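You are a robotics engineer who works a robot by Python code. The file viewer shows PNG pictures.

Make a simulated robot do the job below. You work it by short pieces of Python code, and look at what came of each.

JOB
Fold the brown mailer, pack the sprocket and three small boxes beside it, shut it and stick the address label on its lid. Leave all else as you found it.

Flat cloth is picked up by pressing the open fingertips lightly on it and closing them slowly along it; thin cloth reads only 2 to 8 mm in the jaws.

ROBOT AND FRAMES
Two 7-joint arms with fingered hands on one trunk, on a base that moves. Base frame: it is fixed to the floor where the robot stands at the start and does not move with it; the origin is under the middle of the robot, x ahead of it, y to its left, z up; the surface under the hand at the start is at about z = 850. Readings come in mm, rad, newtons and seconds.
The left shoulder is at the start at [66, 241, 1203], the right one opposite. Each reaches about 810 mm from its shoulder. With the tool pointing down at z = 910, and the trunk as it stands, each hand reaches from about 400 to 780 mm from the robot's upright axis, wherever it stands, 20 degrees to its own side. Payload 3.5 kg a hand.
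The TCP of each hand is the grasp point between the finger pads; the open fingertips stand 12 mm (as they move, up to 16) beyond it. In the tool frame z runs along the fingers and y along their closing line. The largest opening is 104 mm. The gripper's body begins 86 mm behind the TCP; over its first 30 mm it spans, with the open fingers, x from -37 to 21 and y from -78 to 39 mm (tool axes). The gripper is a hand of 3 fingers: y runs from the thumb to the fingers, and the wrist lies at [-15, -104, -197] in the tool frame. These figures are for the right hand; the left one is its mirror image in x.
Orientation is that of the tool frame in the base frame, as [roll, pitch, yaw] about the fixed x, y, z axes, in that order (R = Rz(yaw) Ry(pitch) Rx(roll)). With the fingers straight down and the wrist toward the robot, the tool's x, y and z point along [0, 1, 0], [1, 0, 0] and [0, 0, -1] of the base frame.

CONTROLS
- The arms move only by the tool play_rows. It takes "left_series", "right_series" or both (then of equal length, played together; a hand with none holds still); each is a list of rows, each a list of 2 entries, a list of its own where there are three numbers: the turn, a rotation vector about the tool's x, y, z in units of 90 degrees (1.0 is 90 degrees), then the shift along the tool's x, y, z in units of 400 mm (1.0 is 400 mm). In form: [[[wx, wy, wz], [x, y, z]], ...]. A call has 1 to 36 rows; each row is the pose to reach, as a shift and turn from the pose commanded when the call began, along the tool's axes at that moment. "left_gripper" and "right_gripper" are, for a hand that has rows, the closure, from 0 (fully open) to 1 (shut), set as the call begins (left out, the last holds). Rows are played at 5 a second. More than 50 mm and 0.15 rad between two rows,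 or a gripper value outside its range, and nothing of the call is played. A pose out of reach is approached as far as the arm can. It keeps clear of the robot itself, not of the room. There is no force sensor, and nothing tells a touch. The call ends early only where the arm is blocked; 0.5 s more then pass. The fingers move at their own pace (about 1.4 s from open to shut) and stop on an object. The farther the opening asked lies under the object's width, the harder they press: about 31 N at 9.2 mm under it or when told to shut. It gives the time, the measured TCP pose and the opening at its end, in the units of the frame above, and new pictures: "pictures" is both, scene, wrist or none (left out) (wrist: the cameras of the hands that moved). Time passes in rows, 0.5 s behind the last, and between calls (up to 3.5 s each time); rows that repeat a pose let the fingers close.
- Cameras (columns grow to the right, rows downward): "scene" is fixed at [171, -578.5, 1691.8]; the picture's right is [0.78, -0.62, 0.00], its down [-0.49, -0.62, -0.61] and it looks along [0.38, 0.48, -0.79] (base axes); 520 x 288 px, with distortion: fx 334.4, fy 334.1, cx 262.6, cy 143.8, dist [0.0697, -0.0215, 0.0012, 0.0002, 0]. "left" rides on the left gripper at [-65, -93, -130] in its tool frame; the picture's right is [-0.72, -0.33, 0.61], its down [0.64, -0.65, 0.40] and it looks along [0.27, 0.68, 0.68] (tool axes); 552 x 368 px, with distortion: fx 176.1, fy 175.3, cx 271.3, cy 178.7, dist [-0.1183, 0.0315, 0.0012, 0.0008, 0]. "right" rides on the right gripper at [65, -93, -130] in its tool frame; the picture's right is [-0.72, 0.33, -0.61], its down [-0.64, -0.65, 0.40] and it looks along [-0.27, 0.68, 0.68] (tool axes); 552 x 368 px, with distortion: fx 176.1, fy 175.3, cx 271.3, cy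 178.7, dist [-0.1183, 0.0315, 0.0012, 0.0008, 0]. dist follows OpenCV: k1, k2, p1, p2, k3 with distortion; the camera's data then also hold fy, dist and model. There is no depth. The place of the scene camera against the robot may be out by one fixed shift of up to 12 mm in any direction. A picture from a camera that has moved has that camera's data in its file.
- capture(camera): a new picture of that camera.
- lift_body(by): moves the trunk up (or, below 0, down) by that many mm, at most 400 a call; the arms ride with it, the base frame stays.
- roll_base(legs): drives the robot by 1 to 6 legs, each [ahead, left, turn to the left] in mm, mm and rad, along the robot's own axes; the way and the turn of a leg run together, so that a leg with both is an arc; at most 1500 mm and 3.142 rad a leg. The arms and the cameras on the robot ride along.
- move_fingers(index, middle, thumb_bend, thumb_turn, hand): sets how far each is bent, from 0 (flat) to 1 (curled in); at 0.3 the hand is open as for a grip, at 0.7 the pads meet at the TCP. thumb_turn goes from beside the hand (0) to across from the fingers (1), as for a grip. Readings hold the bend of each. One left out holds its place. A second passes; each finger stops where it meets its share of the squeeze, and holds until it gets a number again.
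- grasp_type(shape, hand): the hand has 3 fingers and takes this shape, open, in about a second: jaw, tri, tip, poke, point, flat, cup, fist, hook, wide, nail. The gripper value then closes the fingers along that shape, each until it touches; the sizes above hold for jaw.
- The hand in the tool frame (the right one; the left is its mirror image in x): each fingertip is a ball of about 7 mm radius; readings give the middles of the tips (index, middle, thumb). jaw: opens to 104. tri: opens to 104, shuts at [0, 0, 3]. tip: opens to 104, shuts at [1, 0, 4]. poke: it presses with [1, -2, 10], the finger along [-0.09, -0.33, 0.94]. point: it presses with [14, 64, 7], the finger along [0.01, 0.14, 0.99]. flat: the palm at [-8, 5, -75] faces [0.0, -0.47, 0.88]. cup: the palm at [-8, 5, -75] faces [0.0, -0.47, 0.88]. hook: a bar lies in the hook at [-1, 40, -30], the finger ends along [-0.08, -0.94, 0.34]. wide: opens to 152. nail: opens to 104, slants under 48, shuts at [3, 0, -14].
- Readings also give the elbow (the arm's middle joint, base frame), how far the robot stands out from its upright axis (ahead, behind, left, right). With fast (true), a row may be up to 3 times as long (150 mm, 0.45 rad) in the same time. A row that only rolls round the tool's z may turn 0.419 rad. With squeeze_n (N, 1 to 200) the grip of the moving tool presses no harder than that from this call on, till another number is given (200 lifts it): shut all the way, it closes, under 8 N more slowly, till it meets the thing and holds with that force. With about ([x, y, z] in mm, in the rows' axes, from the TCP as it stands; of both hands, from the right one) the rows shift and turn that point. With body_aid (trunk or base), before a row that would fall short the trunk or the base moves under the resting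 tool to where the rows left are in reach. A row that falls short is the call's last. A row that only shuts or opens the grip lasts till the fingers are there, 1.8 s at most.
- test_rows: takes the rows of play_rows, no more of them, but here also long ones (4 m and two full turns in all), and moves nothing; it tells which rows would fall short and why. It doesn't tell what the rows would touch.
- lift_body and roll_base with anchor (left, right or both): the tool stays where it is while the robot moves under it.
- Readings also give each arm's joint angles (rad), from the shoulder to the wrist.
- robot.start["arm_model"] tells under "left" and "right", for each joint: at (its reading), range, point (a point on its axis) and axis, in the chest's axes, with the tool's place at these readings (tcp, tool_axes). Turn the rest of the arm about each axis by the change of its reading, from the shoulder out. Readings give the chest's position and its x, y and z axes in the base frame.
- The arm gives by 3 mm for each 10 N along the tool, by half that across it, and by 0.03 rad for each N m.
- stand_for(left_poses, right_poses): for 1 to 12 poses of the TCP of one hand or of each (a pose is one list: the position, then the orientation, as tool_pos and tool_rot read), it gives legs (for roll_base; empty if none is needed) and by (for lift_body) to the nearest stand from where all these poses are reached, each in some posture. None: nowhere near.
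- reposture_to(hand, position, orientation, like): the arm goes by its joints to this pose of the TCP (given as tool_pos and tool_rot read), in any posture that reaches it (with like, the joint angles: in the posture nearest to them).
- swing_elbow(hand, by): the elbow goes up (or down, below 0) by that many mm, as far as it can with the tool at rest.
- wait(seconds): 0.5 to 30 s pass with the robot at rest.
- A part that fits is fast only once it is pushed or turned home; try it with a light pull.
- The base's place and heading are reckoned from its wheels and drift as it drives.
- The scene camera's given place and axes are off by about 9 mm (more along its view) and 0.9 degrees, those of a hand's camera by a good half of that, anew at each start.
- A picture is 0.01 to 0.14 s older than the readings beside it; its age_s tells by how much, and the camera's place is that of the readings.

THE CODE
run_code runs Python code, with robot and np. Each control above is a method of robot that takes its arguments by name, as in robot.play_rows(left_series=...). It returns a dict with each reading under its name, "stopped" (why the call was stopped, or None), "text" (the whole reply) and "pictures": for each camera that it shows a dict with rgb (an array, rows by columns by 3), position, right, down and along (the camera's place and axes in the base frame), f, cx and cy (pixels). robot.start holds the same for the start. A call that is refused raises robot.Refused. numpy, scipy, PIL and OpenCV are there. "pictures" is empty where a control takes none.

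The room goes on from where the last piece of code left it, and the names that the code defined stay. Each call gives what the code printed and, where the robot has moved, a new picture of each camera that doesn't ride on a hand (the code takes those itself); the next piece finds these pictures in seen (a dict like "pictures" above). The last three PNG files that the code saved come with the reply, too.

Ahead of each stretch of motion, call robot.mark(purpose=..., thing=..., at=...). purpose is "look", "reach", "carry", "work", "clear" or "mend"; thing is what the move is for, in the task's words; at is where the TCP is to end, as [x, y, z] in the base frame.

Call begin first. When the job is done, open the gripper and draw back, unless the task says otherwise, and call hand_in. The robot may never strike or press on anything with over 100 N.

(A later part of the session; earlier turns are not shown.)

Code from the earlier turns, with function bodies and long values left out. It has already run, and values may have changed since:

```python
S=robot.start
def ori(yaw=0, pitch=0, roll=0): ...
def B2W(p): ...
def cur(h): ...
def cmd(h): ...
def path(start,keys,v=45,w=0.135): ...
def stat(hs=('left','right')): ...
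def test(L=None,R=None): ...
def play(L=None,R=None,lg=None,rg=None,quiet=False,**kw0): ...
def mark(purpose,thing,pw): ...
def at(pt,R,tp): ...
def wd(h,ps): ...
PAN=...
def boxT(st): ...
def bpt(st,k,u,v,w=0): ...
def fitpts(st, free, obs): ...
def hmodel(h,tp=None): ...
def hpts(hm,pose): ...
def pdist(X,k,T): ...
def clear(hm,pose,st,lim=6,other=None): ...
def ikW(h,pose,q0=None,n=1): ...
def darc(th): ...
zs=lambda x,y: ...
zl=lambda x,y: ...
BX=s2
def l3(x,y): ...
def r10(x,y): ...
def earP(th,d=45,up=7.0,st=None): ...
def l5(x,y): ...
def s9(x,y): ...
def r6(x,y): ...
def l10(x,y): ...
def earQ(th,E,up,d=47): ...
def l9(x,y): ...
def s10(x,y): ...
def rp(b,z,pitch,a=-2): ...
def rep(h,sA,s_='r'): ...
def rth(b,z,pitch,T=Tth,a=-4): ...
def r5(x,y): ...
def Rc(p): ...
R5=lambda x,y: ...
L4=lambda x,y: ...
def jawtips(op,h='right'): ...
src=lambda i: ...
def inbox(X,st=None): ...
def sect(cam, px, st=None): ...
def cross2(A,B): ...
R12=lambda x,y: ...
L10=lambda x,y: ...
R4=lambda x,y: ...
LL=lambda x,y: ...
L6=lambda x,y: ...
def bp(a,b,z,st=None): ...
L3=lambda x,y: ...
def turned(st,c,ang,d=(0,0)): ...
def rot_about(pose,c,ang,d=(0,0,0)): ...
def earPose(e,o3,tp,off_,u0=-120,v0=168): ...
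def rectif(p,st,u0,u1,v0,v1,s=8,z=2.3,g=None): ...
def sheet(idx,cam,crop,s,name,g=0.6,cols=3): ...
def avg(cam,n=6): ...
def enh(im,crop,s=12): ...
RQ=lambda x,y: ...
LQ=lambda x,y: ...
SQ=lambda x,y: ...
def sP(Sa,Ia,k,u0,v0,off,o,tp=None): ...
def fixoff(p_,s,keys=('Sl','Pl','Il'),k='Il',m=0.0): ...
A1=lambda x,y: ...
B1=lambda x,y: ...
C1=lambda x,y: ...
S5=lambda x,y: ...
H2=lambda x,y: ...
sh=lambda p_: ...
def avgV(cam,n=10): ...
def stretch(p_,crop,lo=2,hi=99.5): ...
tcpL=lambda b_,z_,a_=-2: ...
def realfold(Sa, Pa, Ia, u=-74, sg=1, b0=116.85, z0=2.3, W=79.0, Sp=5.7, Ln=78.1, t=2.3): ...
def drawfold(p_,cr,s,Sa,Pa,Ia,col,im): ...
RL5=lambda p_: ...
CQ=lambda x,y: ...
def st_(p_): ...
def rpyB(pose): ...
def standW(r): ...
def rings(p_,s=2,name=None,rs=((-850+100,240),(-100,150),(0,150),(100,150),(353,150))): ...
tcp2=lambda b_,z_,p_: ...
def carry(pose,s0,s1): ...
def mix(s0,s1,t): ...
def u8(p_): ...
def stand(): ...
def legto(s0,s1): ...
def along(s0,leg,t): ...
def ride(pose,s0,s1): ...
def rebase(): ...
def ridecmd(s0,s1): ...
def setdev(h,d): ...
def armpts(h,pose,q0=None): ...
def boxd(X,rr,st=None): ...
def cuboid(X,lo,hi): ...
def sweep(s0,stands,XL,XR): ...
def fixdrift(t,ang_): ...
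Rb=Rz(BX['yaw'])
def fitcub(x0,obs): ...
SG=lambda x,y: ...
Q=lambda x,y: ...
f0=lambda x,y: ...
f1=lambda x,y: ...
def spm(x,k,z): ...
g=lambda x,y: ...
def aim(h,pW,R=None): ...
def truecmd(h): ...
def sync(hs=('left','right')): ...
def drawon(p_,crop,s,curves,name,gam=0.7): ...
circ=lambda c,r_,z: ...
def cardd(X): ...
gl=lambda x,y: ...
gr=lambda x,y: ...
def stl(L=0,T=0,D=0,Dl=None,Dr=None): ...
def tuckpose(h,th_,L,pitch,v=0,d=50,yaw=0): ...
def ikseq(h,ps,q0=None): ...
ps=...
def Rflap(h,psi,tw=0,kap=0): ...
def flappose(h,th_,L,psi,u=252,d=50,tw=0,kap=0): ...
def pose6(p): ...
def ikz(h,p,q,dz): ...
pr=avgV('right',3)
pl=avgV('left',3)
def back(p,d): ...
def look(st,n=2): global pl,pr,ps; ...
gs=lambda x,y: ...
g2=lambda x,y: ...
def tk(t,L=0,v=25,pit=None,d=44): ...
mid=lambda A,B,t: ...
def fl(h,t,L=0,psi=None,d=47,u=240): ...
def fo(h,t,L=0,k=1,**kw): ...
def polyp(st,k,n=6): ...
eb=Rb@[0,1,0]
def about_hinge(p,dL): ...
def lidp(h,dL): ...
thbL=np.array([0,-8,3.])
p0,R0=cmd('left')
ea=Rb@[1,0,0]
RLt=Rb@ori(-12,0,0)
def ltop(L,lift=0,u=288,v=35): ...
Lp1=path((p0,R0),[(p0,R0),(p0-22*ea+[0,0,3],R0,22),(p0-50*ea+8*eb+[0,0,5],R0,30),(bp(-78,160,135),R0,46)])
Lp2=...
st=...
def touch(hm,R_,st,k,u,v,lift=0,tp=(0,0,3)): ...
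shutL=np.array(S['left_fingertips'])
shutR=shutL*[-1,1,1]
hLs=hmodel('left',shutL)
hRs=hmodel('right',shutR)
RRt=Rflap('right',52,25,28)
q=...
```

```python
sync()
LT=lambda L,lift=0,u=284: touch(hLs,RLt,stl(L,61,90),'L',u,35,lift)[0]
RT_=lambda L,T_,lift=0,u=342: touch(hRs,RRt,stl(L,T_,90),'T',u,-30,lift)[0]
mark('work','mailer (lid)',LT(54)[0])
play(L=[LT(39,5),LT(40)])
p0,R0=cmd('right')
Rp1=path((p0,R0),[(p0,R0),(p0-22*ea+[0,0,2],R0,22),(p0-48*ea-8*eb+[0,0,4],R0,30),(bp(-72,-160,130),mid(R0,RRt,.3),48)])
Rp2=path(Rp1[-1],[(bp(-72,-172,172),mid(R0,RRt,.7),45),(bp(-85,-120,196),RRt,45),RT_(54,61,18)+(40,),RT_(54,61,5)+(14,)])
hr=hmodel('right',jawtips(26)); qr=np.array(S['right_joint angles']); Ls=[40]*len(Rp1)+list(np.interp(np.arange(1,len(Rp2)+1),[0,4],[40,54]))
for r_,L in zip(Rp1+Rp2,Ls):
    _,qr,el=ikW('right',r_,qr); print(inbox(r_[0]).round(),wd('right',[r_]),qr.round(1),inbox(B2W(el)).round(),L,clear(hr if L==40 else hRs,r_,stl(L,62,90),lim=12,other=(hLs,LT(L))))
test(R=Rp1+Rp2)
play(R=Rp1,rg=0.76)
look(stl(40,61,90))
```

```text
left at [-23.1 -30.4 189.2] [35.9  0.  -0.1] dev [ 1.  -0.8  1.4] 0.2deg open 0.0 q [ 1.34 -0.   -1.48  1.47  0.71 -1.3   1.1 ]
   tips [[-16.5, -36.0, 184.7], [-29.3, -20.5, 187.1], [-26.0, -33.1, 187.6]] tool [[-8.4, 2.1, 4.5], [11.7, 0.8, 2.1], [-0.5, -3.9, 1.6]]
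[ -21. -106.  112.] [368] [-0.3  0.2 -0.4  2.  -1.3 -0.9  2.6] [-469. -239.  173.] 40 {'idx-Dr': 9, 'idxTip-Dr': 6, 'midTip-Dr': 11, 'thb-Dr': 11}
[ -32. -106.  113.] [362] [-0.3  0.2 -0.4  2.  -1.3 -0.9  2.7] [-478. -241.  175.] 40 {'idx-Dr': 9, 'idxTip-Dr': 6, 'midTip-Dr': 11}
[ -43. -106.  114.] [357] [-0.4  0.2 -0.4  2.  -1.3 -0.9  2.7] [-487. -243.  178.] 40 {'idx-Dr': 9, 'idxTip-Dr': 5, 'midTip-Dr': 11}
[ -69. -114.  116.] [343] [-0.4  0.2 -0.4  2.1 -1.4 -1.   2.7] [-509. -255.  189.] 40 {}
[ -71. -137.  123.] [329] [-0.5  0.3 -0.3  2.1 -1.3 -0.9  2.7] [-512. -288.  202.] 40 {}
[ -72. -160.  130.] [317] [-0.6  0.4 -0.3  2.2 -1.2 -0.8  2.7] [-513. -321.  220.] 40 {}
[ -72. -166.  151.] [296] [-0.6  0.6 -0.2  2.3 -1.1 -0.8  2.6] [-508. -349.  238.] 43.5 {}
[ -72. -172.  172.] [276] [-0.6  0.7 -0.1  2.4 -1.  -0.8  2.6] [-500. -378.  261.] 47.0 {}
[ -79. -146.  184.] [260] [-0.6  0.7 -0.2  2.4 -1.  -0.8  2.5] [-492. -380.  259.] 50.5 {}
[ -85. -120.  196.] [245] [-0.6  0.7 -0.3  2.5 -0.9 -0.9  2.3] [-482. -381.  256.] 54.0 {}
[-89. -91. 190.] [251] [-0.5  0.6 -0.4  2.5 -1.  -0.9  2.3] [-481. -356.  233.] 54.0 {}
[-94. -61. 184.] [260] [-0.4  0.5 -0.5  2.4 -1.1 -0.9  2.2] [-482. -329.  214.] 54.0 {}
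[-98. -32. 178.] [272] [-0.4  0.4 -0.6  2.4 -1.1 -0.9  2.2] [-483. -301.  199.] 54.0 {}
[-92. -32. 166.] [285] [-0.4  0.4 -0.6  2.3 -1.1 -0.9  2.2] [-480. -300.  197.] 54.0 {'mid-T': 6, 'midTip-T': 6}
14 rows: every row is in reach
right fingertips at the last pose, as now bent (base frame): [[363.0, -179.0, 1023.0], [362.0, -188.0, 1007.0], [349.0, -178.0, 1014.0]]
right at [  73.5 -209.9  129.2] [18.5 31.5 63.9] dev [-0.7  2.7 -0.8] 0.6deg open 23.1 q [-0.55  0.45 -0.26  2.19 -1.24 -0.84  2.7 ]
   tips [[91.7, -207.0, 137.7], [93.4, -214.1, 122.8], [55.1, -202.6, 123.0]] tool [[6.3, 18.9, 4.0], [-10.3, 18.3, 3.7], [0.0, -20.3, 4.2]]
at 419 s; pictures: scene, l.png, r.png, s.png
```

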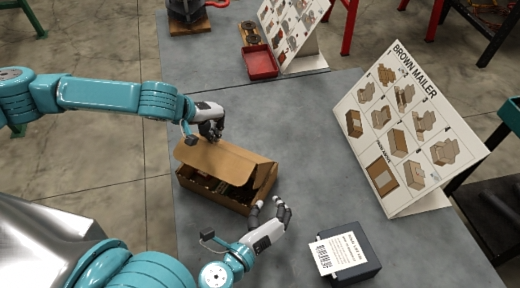

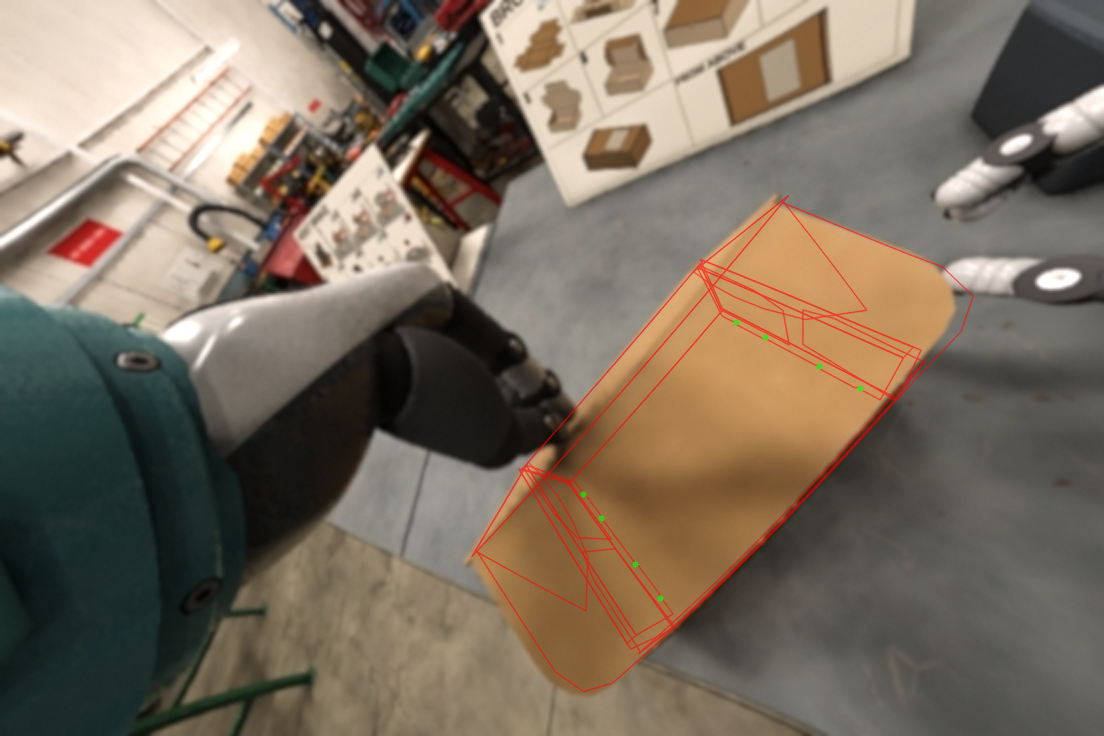

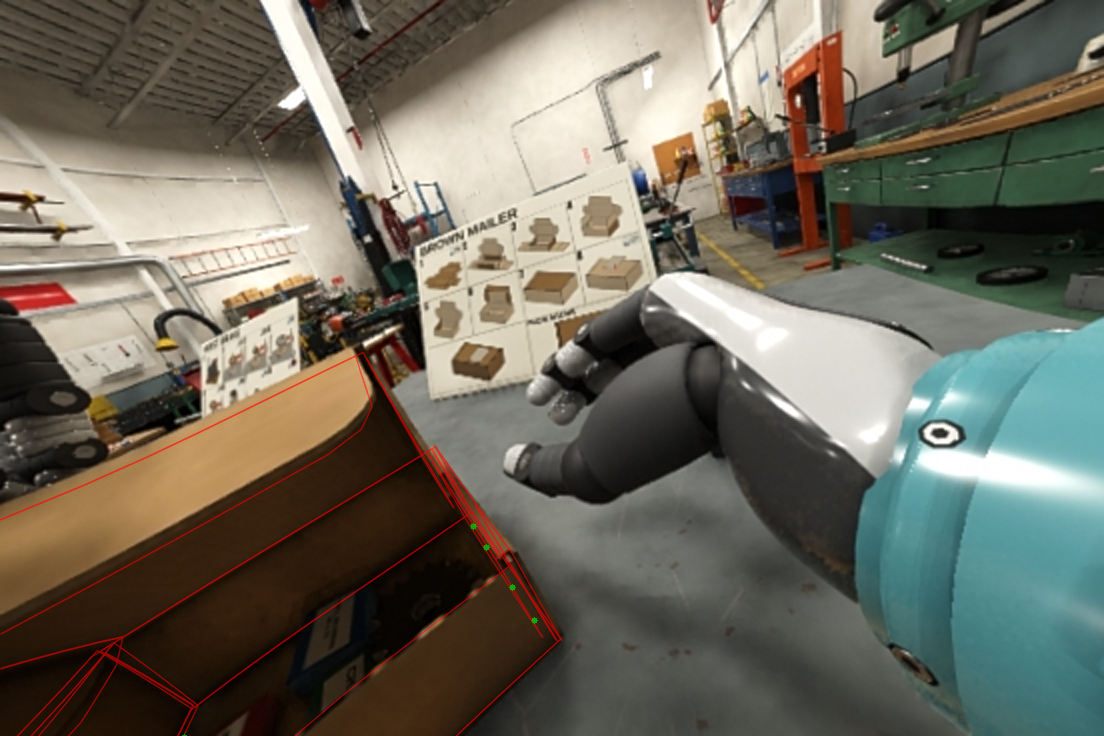

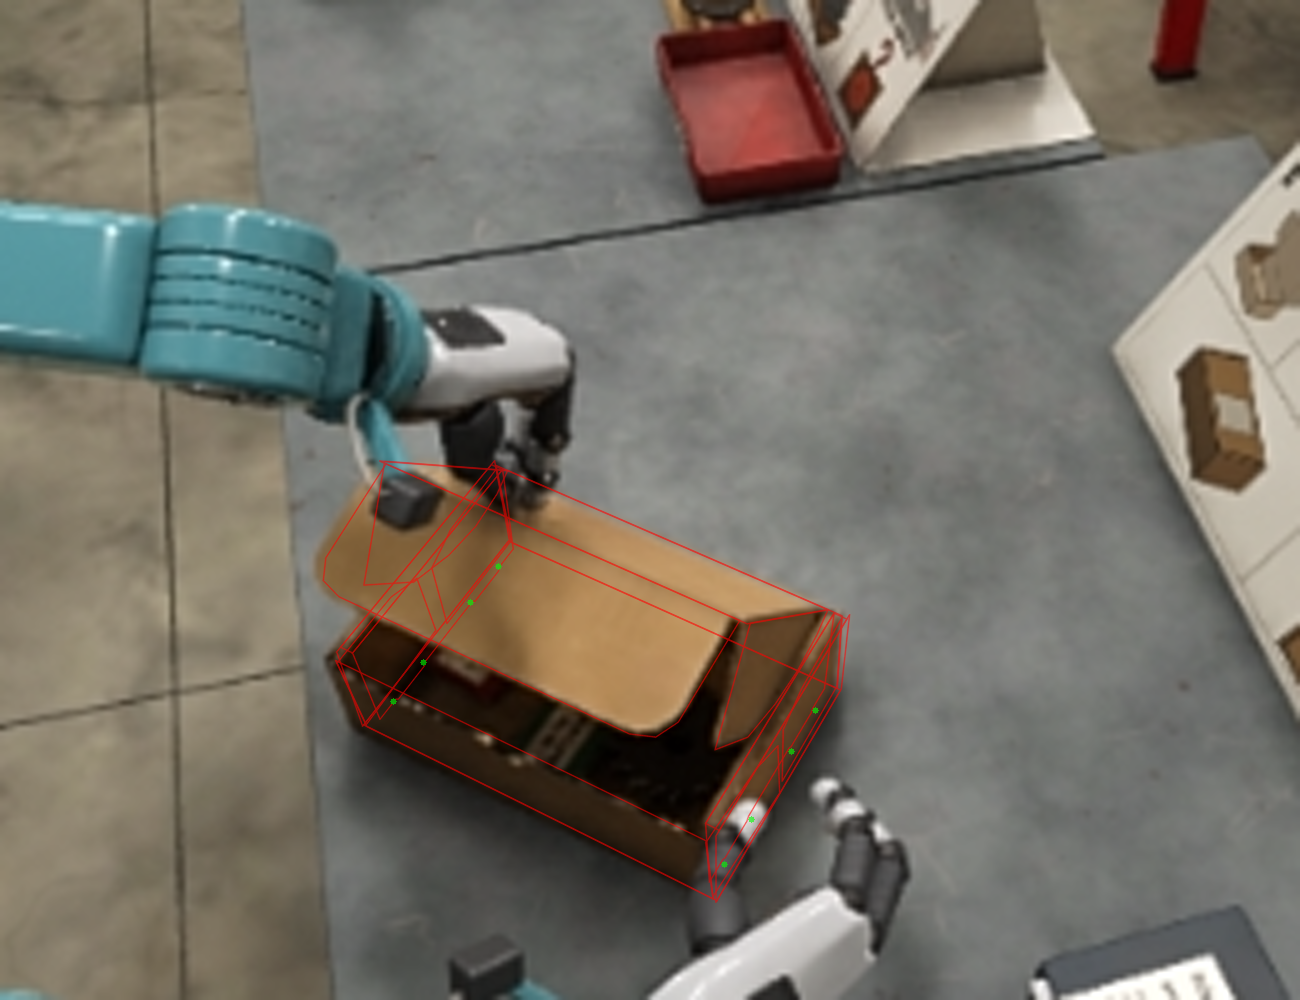

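```python
BX.update(a=0.3,b=-50.7,yaw=48.4); sync()
Rp2=path(cmd('right'),[(bp(-72,-168,165),mid(R0,RRt,.7),40),(bp(-82,-118,185),RRt,45),RT_(54,61,14)+(42,),RT_(54,61,4)+(14,)])
Ls=list(np.interp(np.arange(1,len(Rp2)+1),[0,3],[40,54]))
print([(round(L),wd('right',[r_])[0],clear(hRs,r_,stl(L,62,90),lim=12)) for r_,L in zip(Rp2,Ls)])
play(L=[LT(L) for L in Ls],R=Rp2,rg=1.0,squeeze_n=13)
look(stl(54,61,90))
```

```text
[(45, 299, {}), (49, 282, {}), (54, 269, {}), (54, 256, {}), (54, 260, {}), (54, 267, {}), (54, 277, {}), (54, 286, {'mid-T': 5, 'midTip-T': 5})]
left at [-41.5 -46.7 165.1] [35.9 -0.  -0.1] dev [ 1.1 -0.4  0.7] 0.2deg open 0.0 q [ 1.29  0.03 -1.52  1.57  0.65 -1.32  1.17]
   tips [[-36.5, -49.5, 160.8], [-46.3, -36.2, 162.4], [-44.3, -47.7, 163.2]] tool [[-5.2, 2.4, 4.3], [11.3, 2.2, 2.7], [0.8, -2.9, 1.9]]
right at [ -38.5 -139.   166.4] [37.  35.2 54.7] dev [-1.5  1.3  1.3] 0.2deg open 0.1 q [-0.39  0.4  -0.57  2.33 -1.14 -0.9   2.18]
   tips [[-40.0, -133.6, 170.5], [-33.1, -141.3, 156.4], [-43.3, -137.3, 161.7]] tool [[6.3, 0.6, 2.7], [-11.1, 1.5, 3.0], [-1.4, -5.9, 3.4]]
at 422 s; pictures: scene, l.png, r.png, s.png
```

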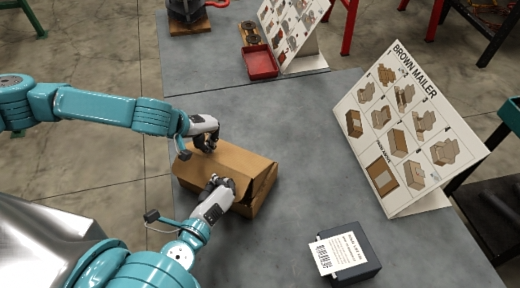

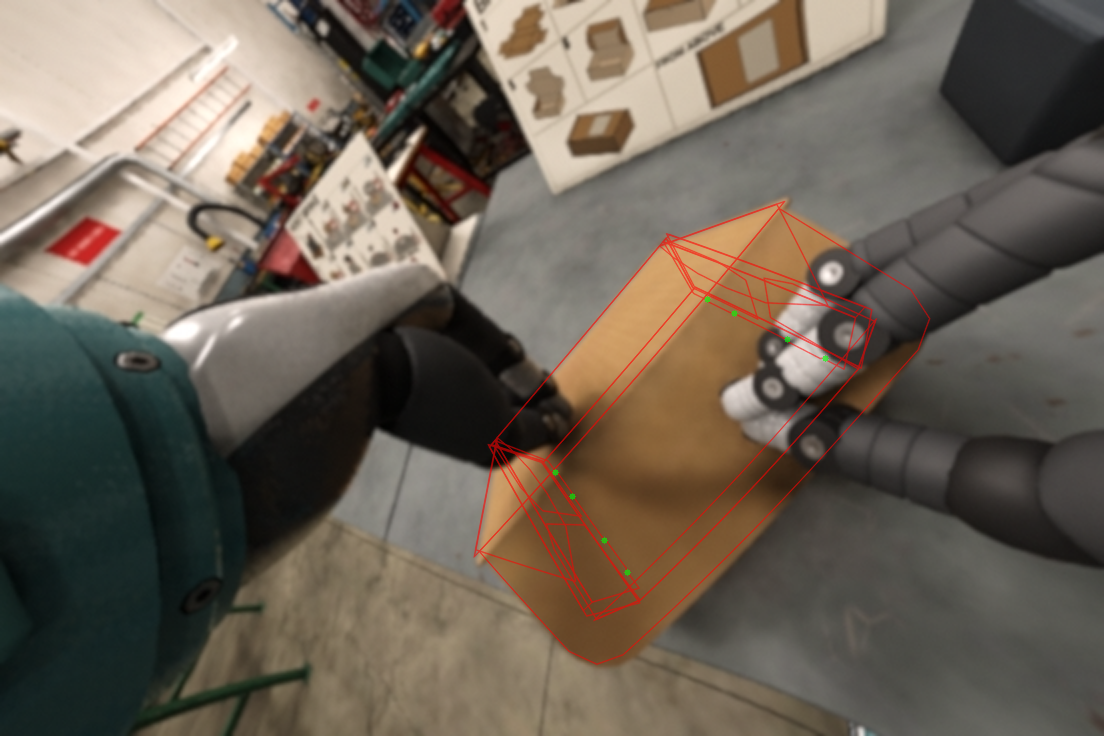

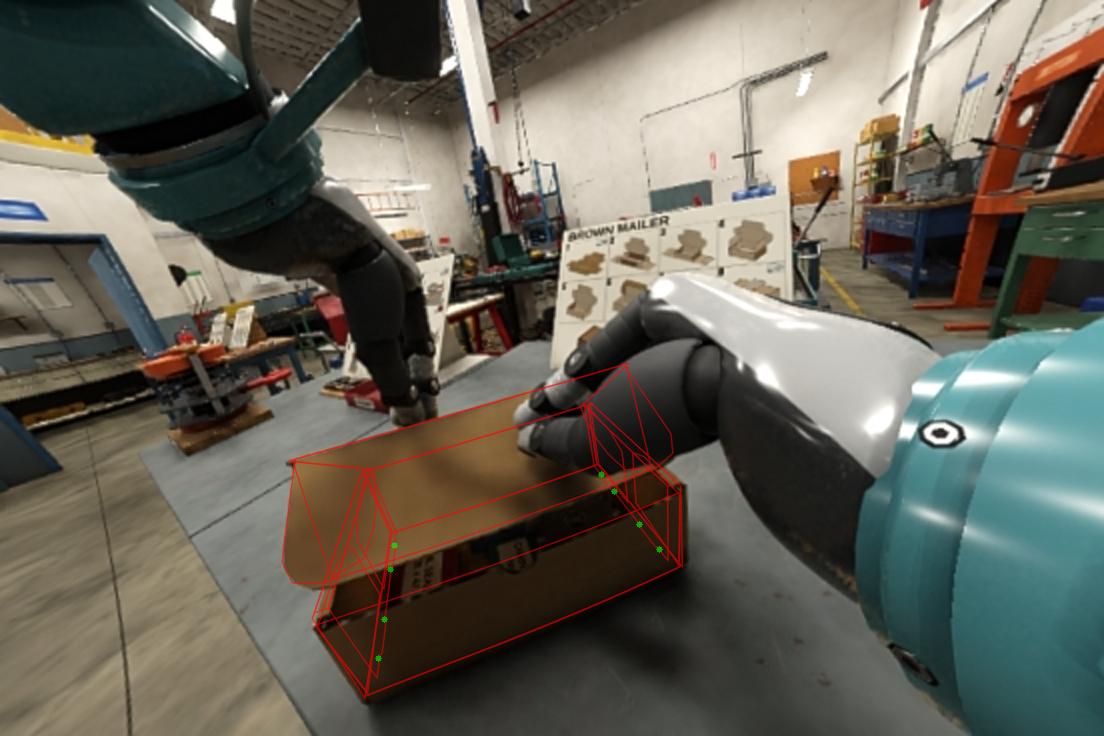

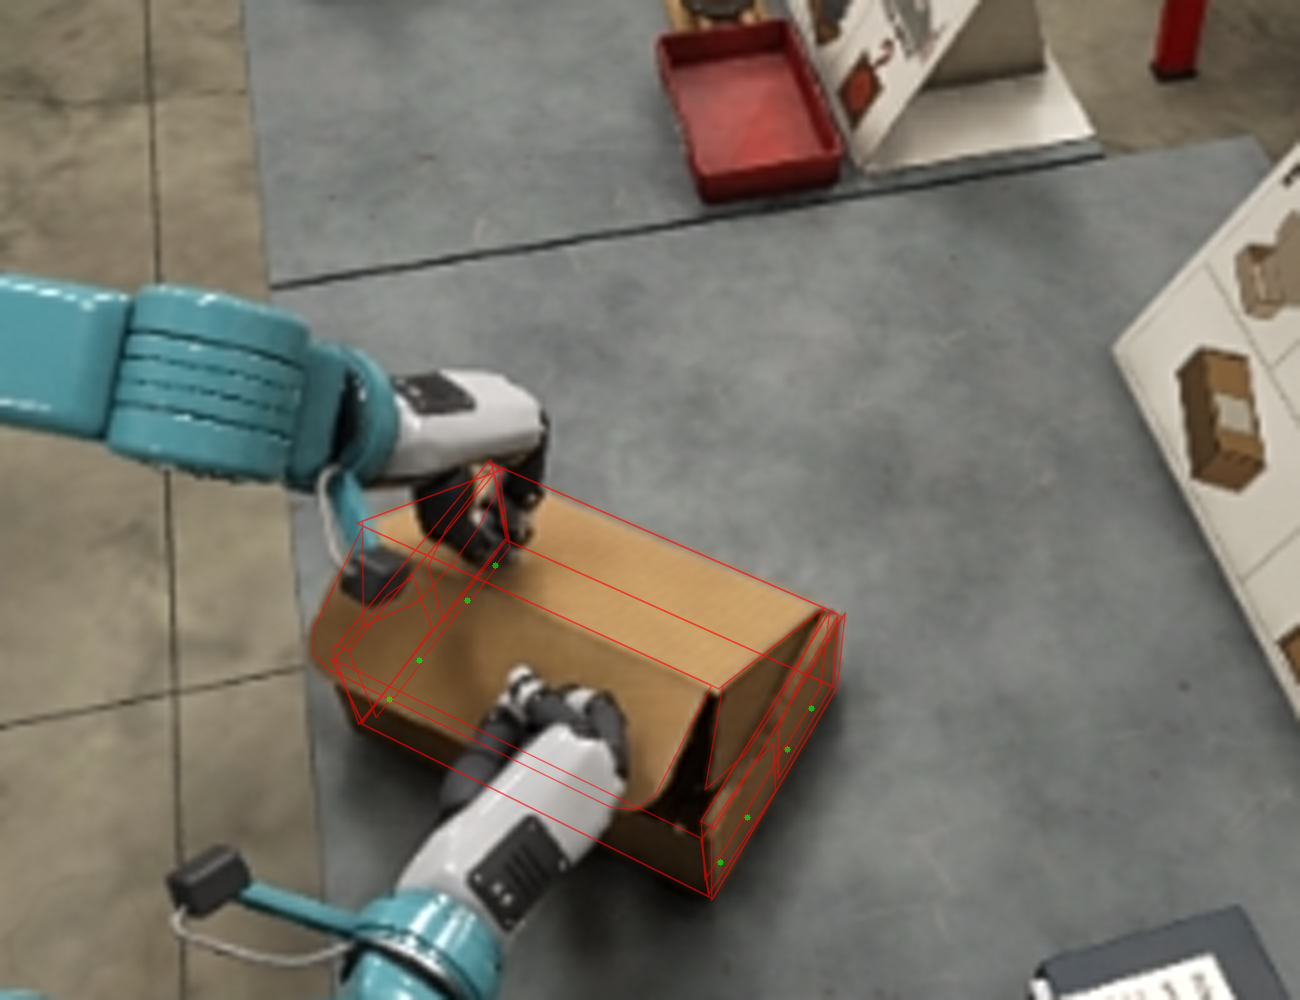

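```python
hRs=hmodel('right'); hLs=hmodel('left')
mark('work','mailer (tuck)',RT_(66,104)[0])
Rp=[RT_(54,t) for t in (66,76,86,95,103)]
play(R=Rp); stat(['left'])
look(stl(54,103,90))
```

```text
right at [ -27.7 -129.3  133.8] [37.  35.2 54.7] dev [-0.9 -0.4 -0.1] 0.2deg open 0.1 q [-0.35  0.4  -0.55  2.19 -1.18 -0.85  2.3 ]
   tips [[-29.2, -124.0, 137.9], [-22.8, -131.6, 123.6], [-32.4, -128.3, 128.6]] tool [[6.3, 0.6, 2.7], [-11.1, 1.0, 3.1], [-2.1, -6.0, 3.1]]
left at [-41.6 -46.9 164.7] [35.9 -0.  -0.1] dev [ 1.  -0.7  0.3] 0.2deg open 0.0 q [ 1.29  0.03 -1.52  1.57  0.65 -1.32  1.17]
   tips [[-36.6, -49.8, 160.4], [-46.2, -37.2, 162.3], [-44.4, -48.0, 162.8]] tool [[-5.2, 2.4, 4.3], [10.6, 1.9, 2.4], [0.8, -2.9, 1.9]]
at 425 s; pictures: scene, l.png, r.png, s.png
```

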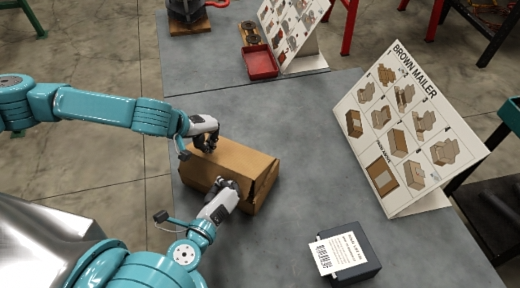

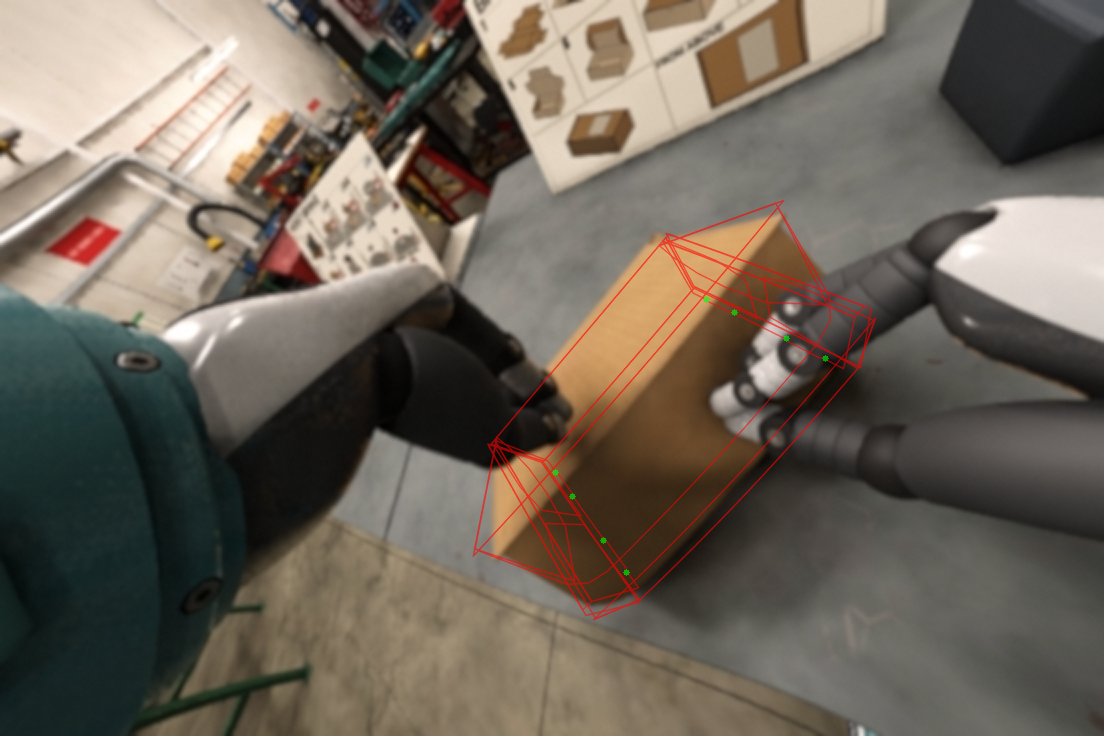

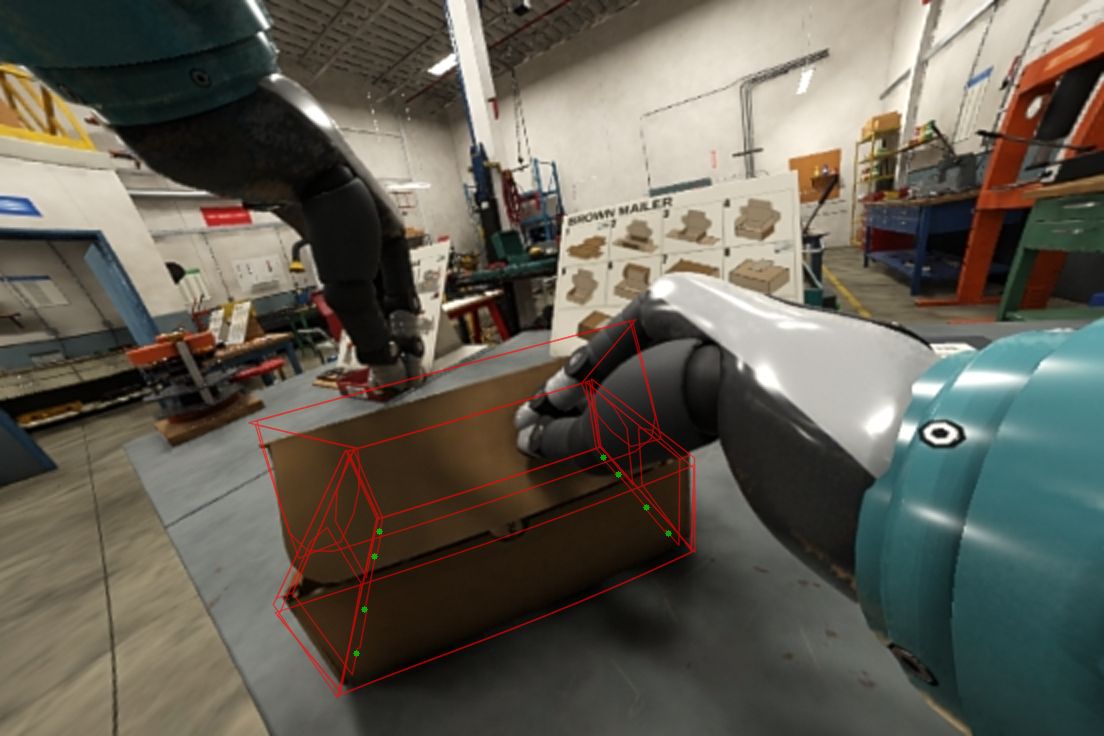

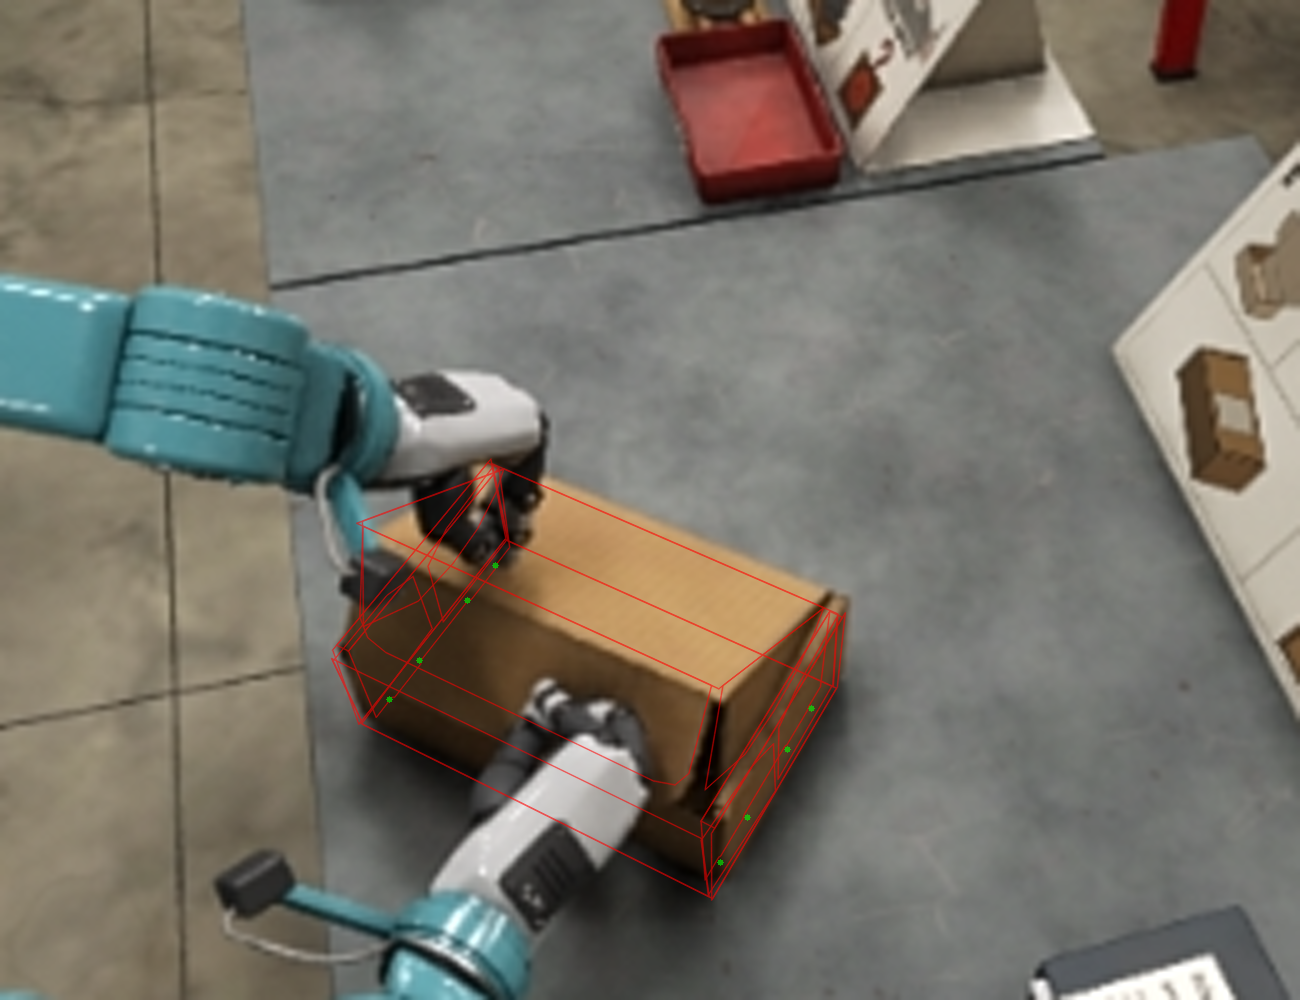

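```python
st=fitpts(stl(61,90,90),['a','b','yaw','L'],[(ps,'F',-154.6,115.8,gs(343,654)),(ps,'L',302,-107,gs(722,700)),(ps,'L',155,-107,gs(829,594)),(ps,'F',-76.5,-115.8,gs(720,884)),(pr,'L',302,107,g2(263,443)),(pr,'F',-154.6,115.8,g2(285,599)),(pr,'F',-76.5,115.8,g2(347,683)),(pl,'L',302,-107,g2(783,214)),(pl,'L',302,107,g2(497,557)),(pl,'L',155,-107,g2(657,240))])
st['T']=90
pr=avgV('right',4); pl=avgV('left',4); ps=avgV('scene',6)
drawon(pr,(120,190,370,350),6,[(polyp(st,'T'),'red'),(polyp(st,'F'),'cyan')],'r.png',gam=.55)
drawon(pl,(230,90,450,320),5,[(polyp(st,'T'),'red'),(polyp(st,'F'),'cyan')],'l.png',gam=.55)
drawon(ps,(165,130,290,230),11,[(polyp(st,'T'),'red'),(polyp(st,'F'),'cyan')],'s.png',gam=.6)
Rt,tt=boxT(st)['T']; X=hpts(hmodel('right'),cur('right')); d=-((X-tt)@Rt)[:,2]-hRs[2]; i=d.argmin(); print(hRs[0][i],d[i],((X[i]-tt)@Rt).round(1))
```

```text
{'a': 6.2, 'b': -46.2, 'yaw': 49.3, 'L': 59.3} res [-0.2 -0.2  0.6  0.1  0.5  0.5  0.3  0.2 -0.6  0.   0.3  0.7  1.  -0.8  1.7  0.2 -1.3 -0.3 -2.7  1.3]
mid 2.9737347758864807 [331.9 -46.9 -10.5]
at 429 s; pictures: r.png, l.png, s.png
```

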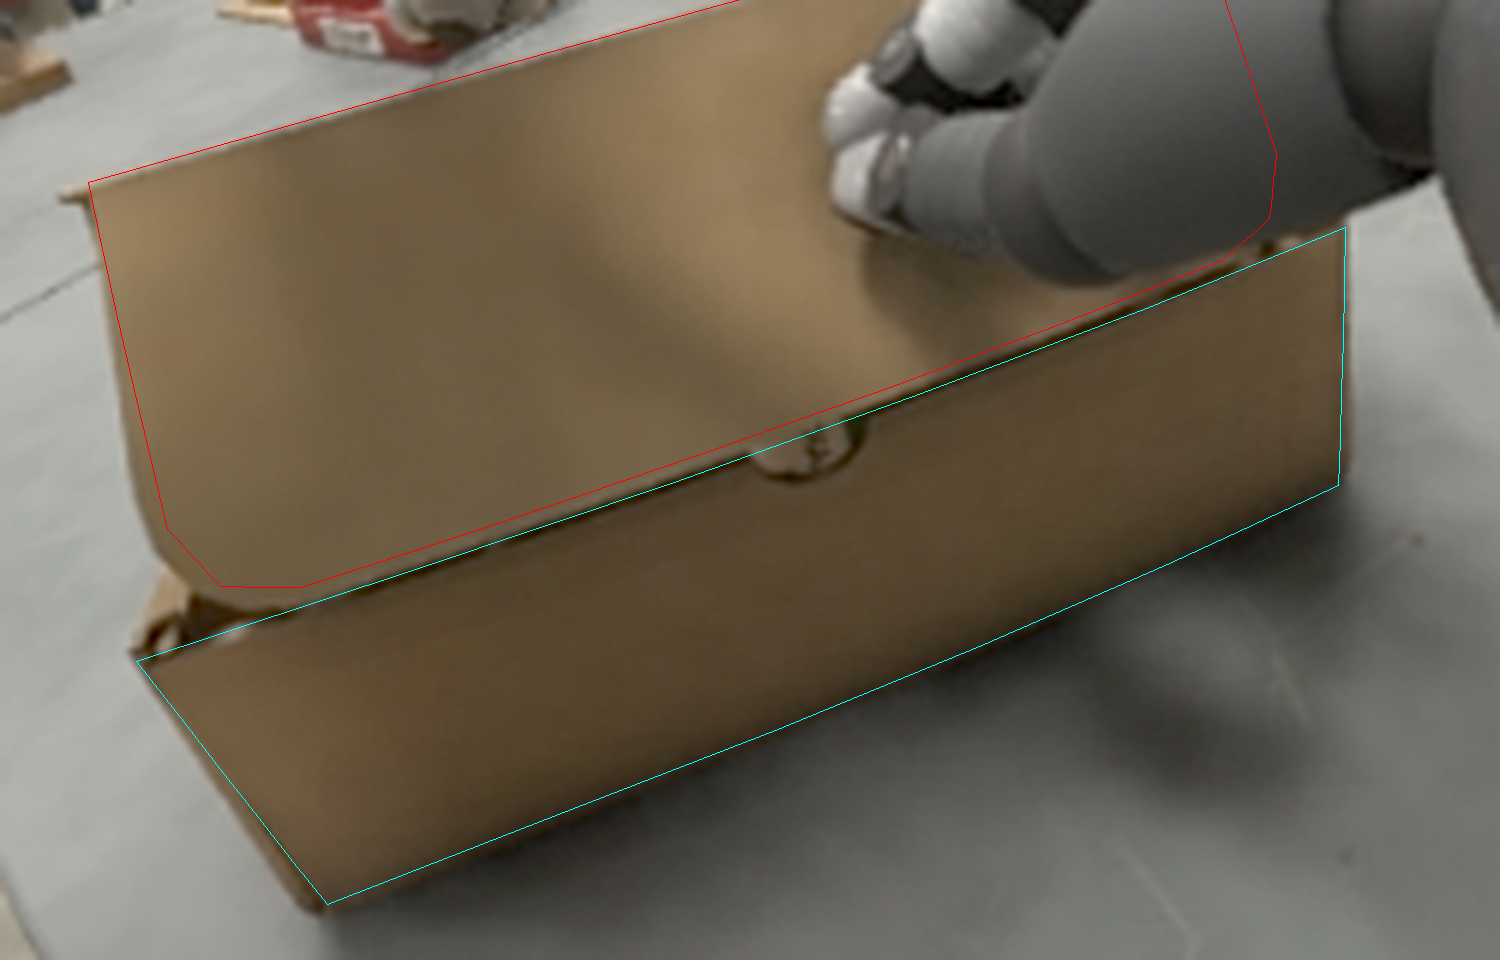

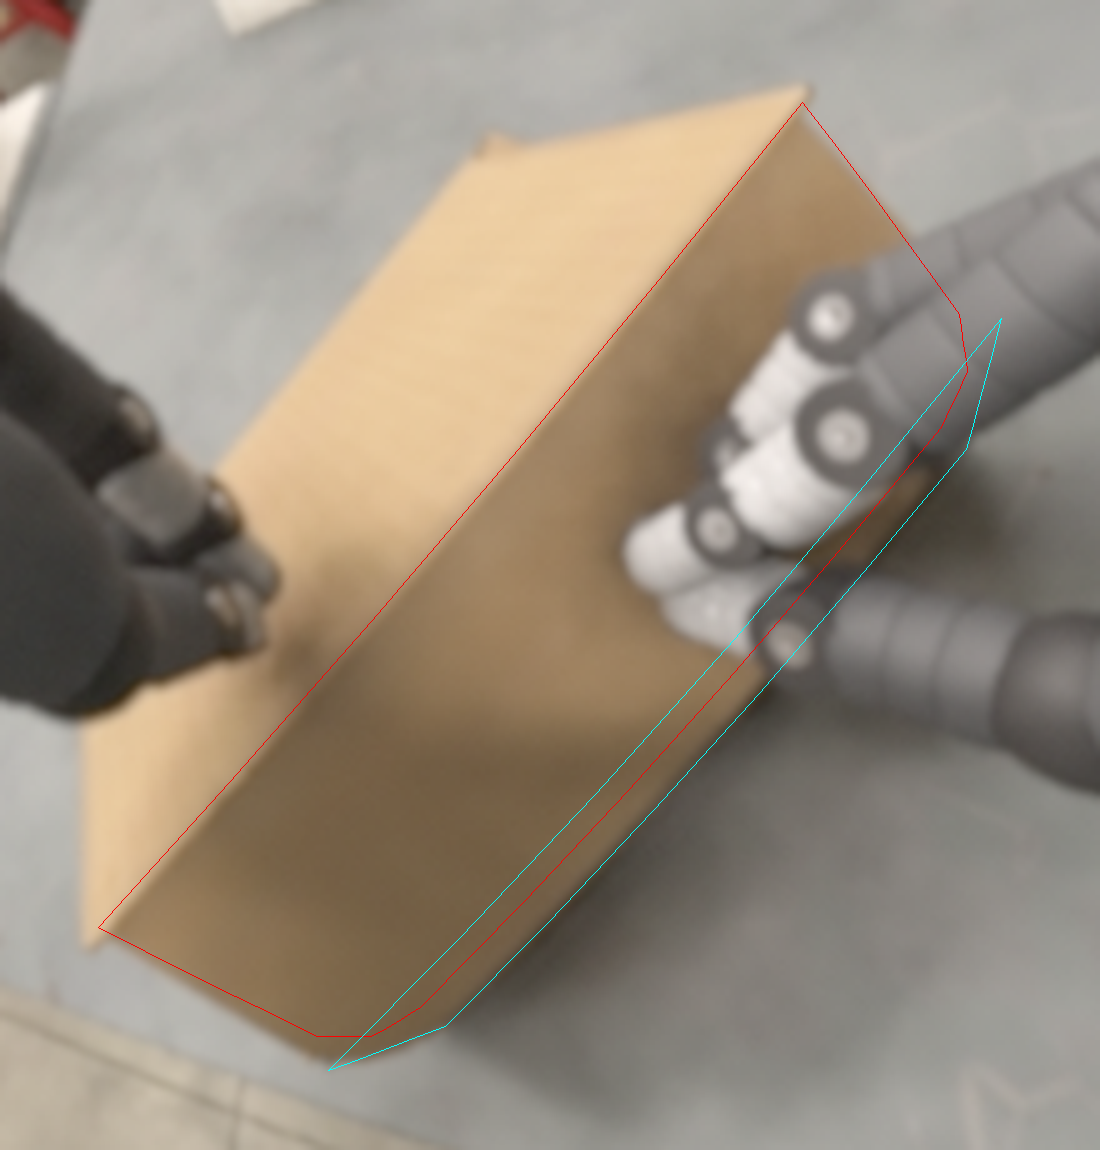

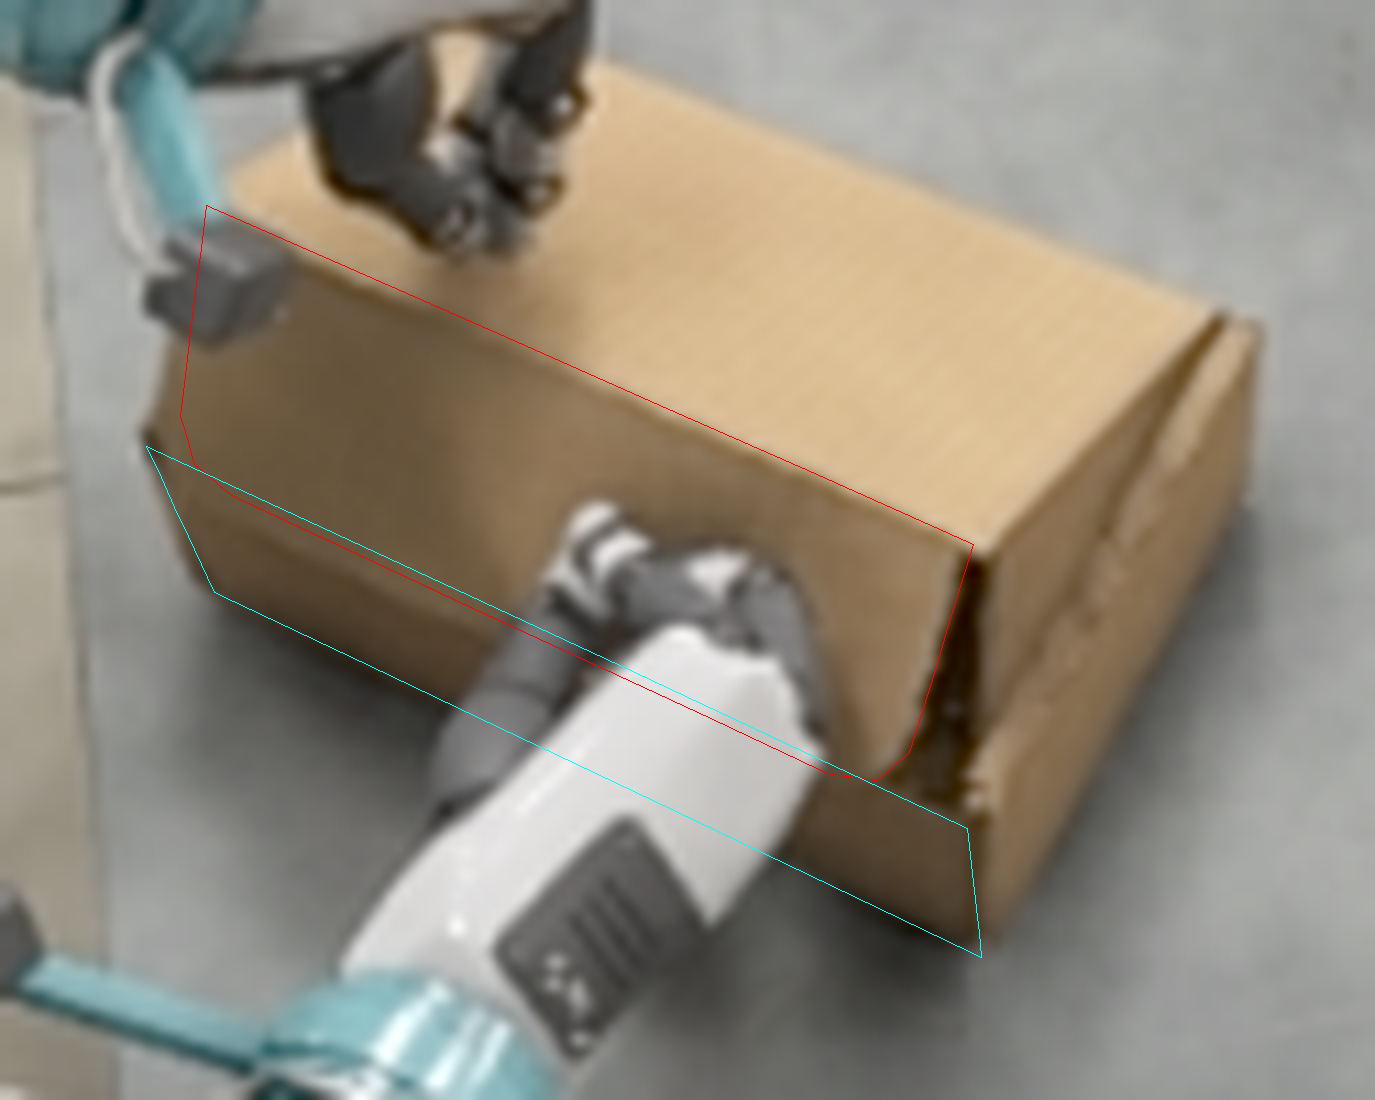

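```python
BX.update(a=5.8,b=-46.6,yaw=49.2); sync()
stc=stl(60,86.5,90)
RLp=Rb@ori(-18,8,0)
pin,n_,l_=touch(hLs,RLp,stc,'L',163,12); print(inbox(pin[0]).round(1),n_,l_,wd('left',[pin]))
print(clear(hLs,pin,stc,lim=12,other=(hRs,cur('right'))))
p0,R0=cmd('left'); up=np.array([0,0,1.])
Lp=path((p0,R0),[(p0+14*ea+3*up,R0,20),(pin[0]+26*up-4*ea,RLp,40),(pin[0]+6*up,RLp,20),(pin[0]-3.5*up,RLp,5)])
print([clear(hLs,p,stc,lim=6) for p in Lp]); test(L=Lp)
mark('work','mailer (hold it still)',pin[0])
play(L=Lp); stat(['right'])
look(stc)
```

```text
[72.2 12.1 94.5] thbTip [166.  14.  -9.] [549]
{'idx-B': 6, 'idxTip-B': 3, 'mid-B': 8, 'midTip-B': 5, 'thb-B': 9, 'thbTip-B': 5, 'idx-L': 4, 'idxTip-L': 1, 'mid-L': 8, 'midTip-L': 4, 'thb-L': 1, 'thbTip-L': 0}
[{}, {}, {}, {}, {}, {'idxTip-L': 6, 'thbTip-L': 5}, {'idxTip-B': 4, 'idx-L': 6, 'idxTip-L': 2, 'midTip-L': 6, 'thb-L': 2, 'thbTip-L': 1}, {'idx-B': 2, 'idxTip-B': 0, 'mid-B': 5, 'midTip-B': 2, 'thbTip-B': 2, 'idx-L': 1, 'idxTip-L': -2, 'mid-L': 5, 'midTip-L': 1, 'thb-L': -2, 'thbTip-L': -3}]
8 rows: every row is in reach
left fingertips at the last pose, as now bent (base frame): [[496.0, -76.0, 937.0], [492.0, -60.0, 938.0], [489.0, -70.0, 938.0]]
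left at [44.5 17.7 96.6] [30.2  8.4 -0.1] dev [0.7 1.7 5.6] 0.4deg open 0.0 q [ 1.2  -0.19 -1.56  0.89  0.58 -0.78  0.9 ]
   tips [[49.7, 14.7, 92.7], [41.4, 29.1, 94.4], [42.3, 17.5, 95.6]] tool [[-5.2, 2.4, 4.3], [11.4, 2.7, 2.6], [0.9, -2.1, 0.7]]
right at [ -27.4 -129.5  133.4] [37.  35.2 54.7] dev [ 0.5 -0.6 -1. ] 0.3deg open 0.1 q [-0.35  0.4  -0.55  2.19 -1.17 -0.85  2.3 ]
   tips [[-28.9, -124.2, 137.5], [-22.8, -133.2, 123.1], [-33.6, -127.9, 127.4]] tool [[6.3, 0.6, 2.7], [-11.7, 0.5, 1.9], [-2.0, -7.6, 3.9]]
at 436 s; pictures: scene, l.png, r.png, s.png
```

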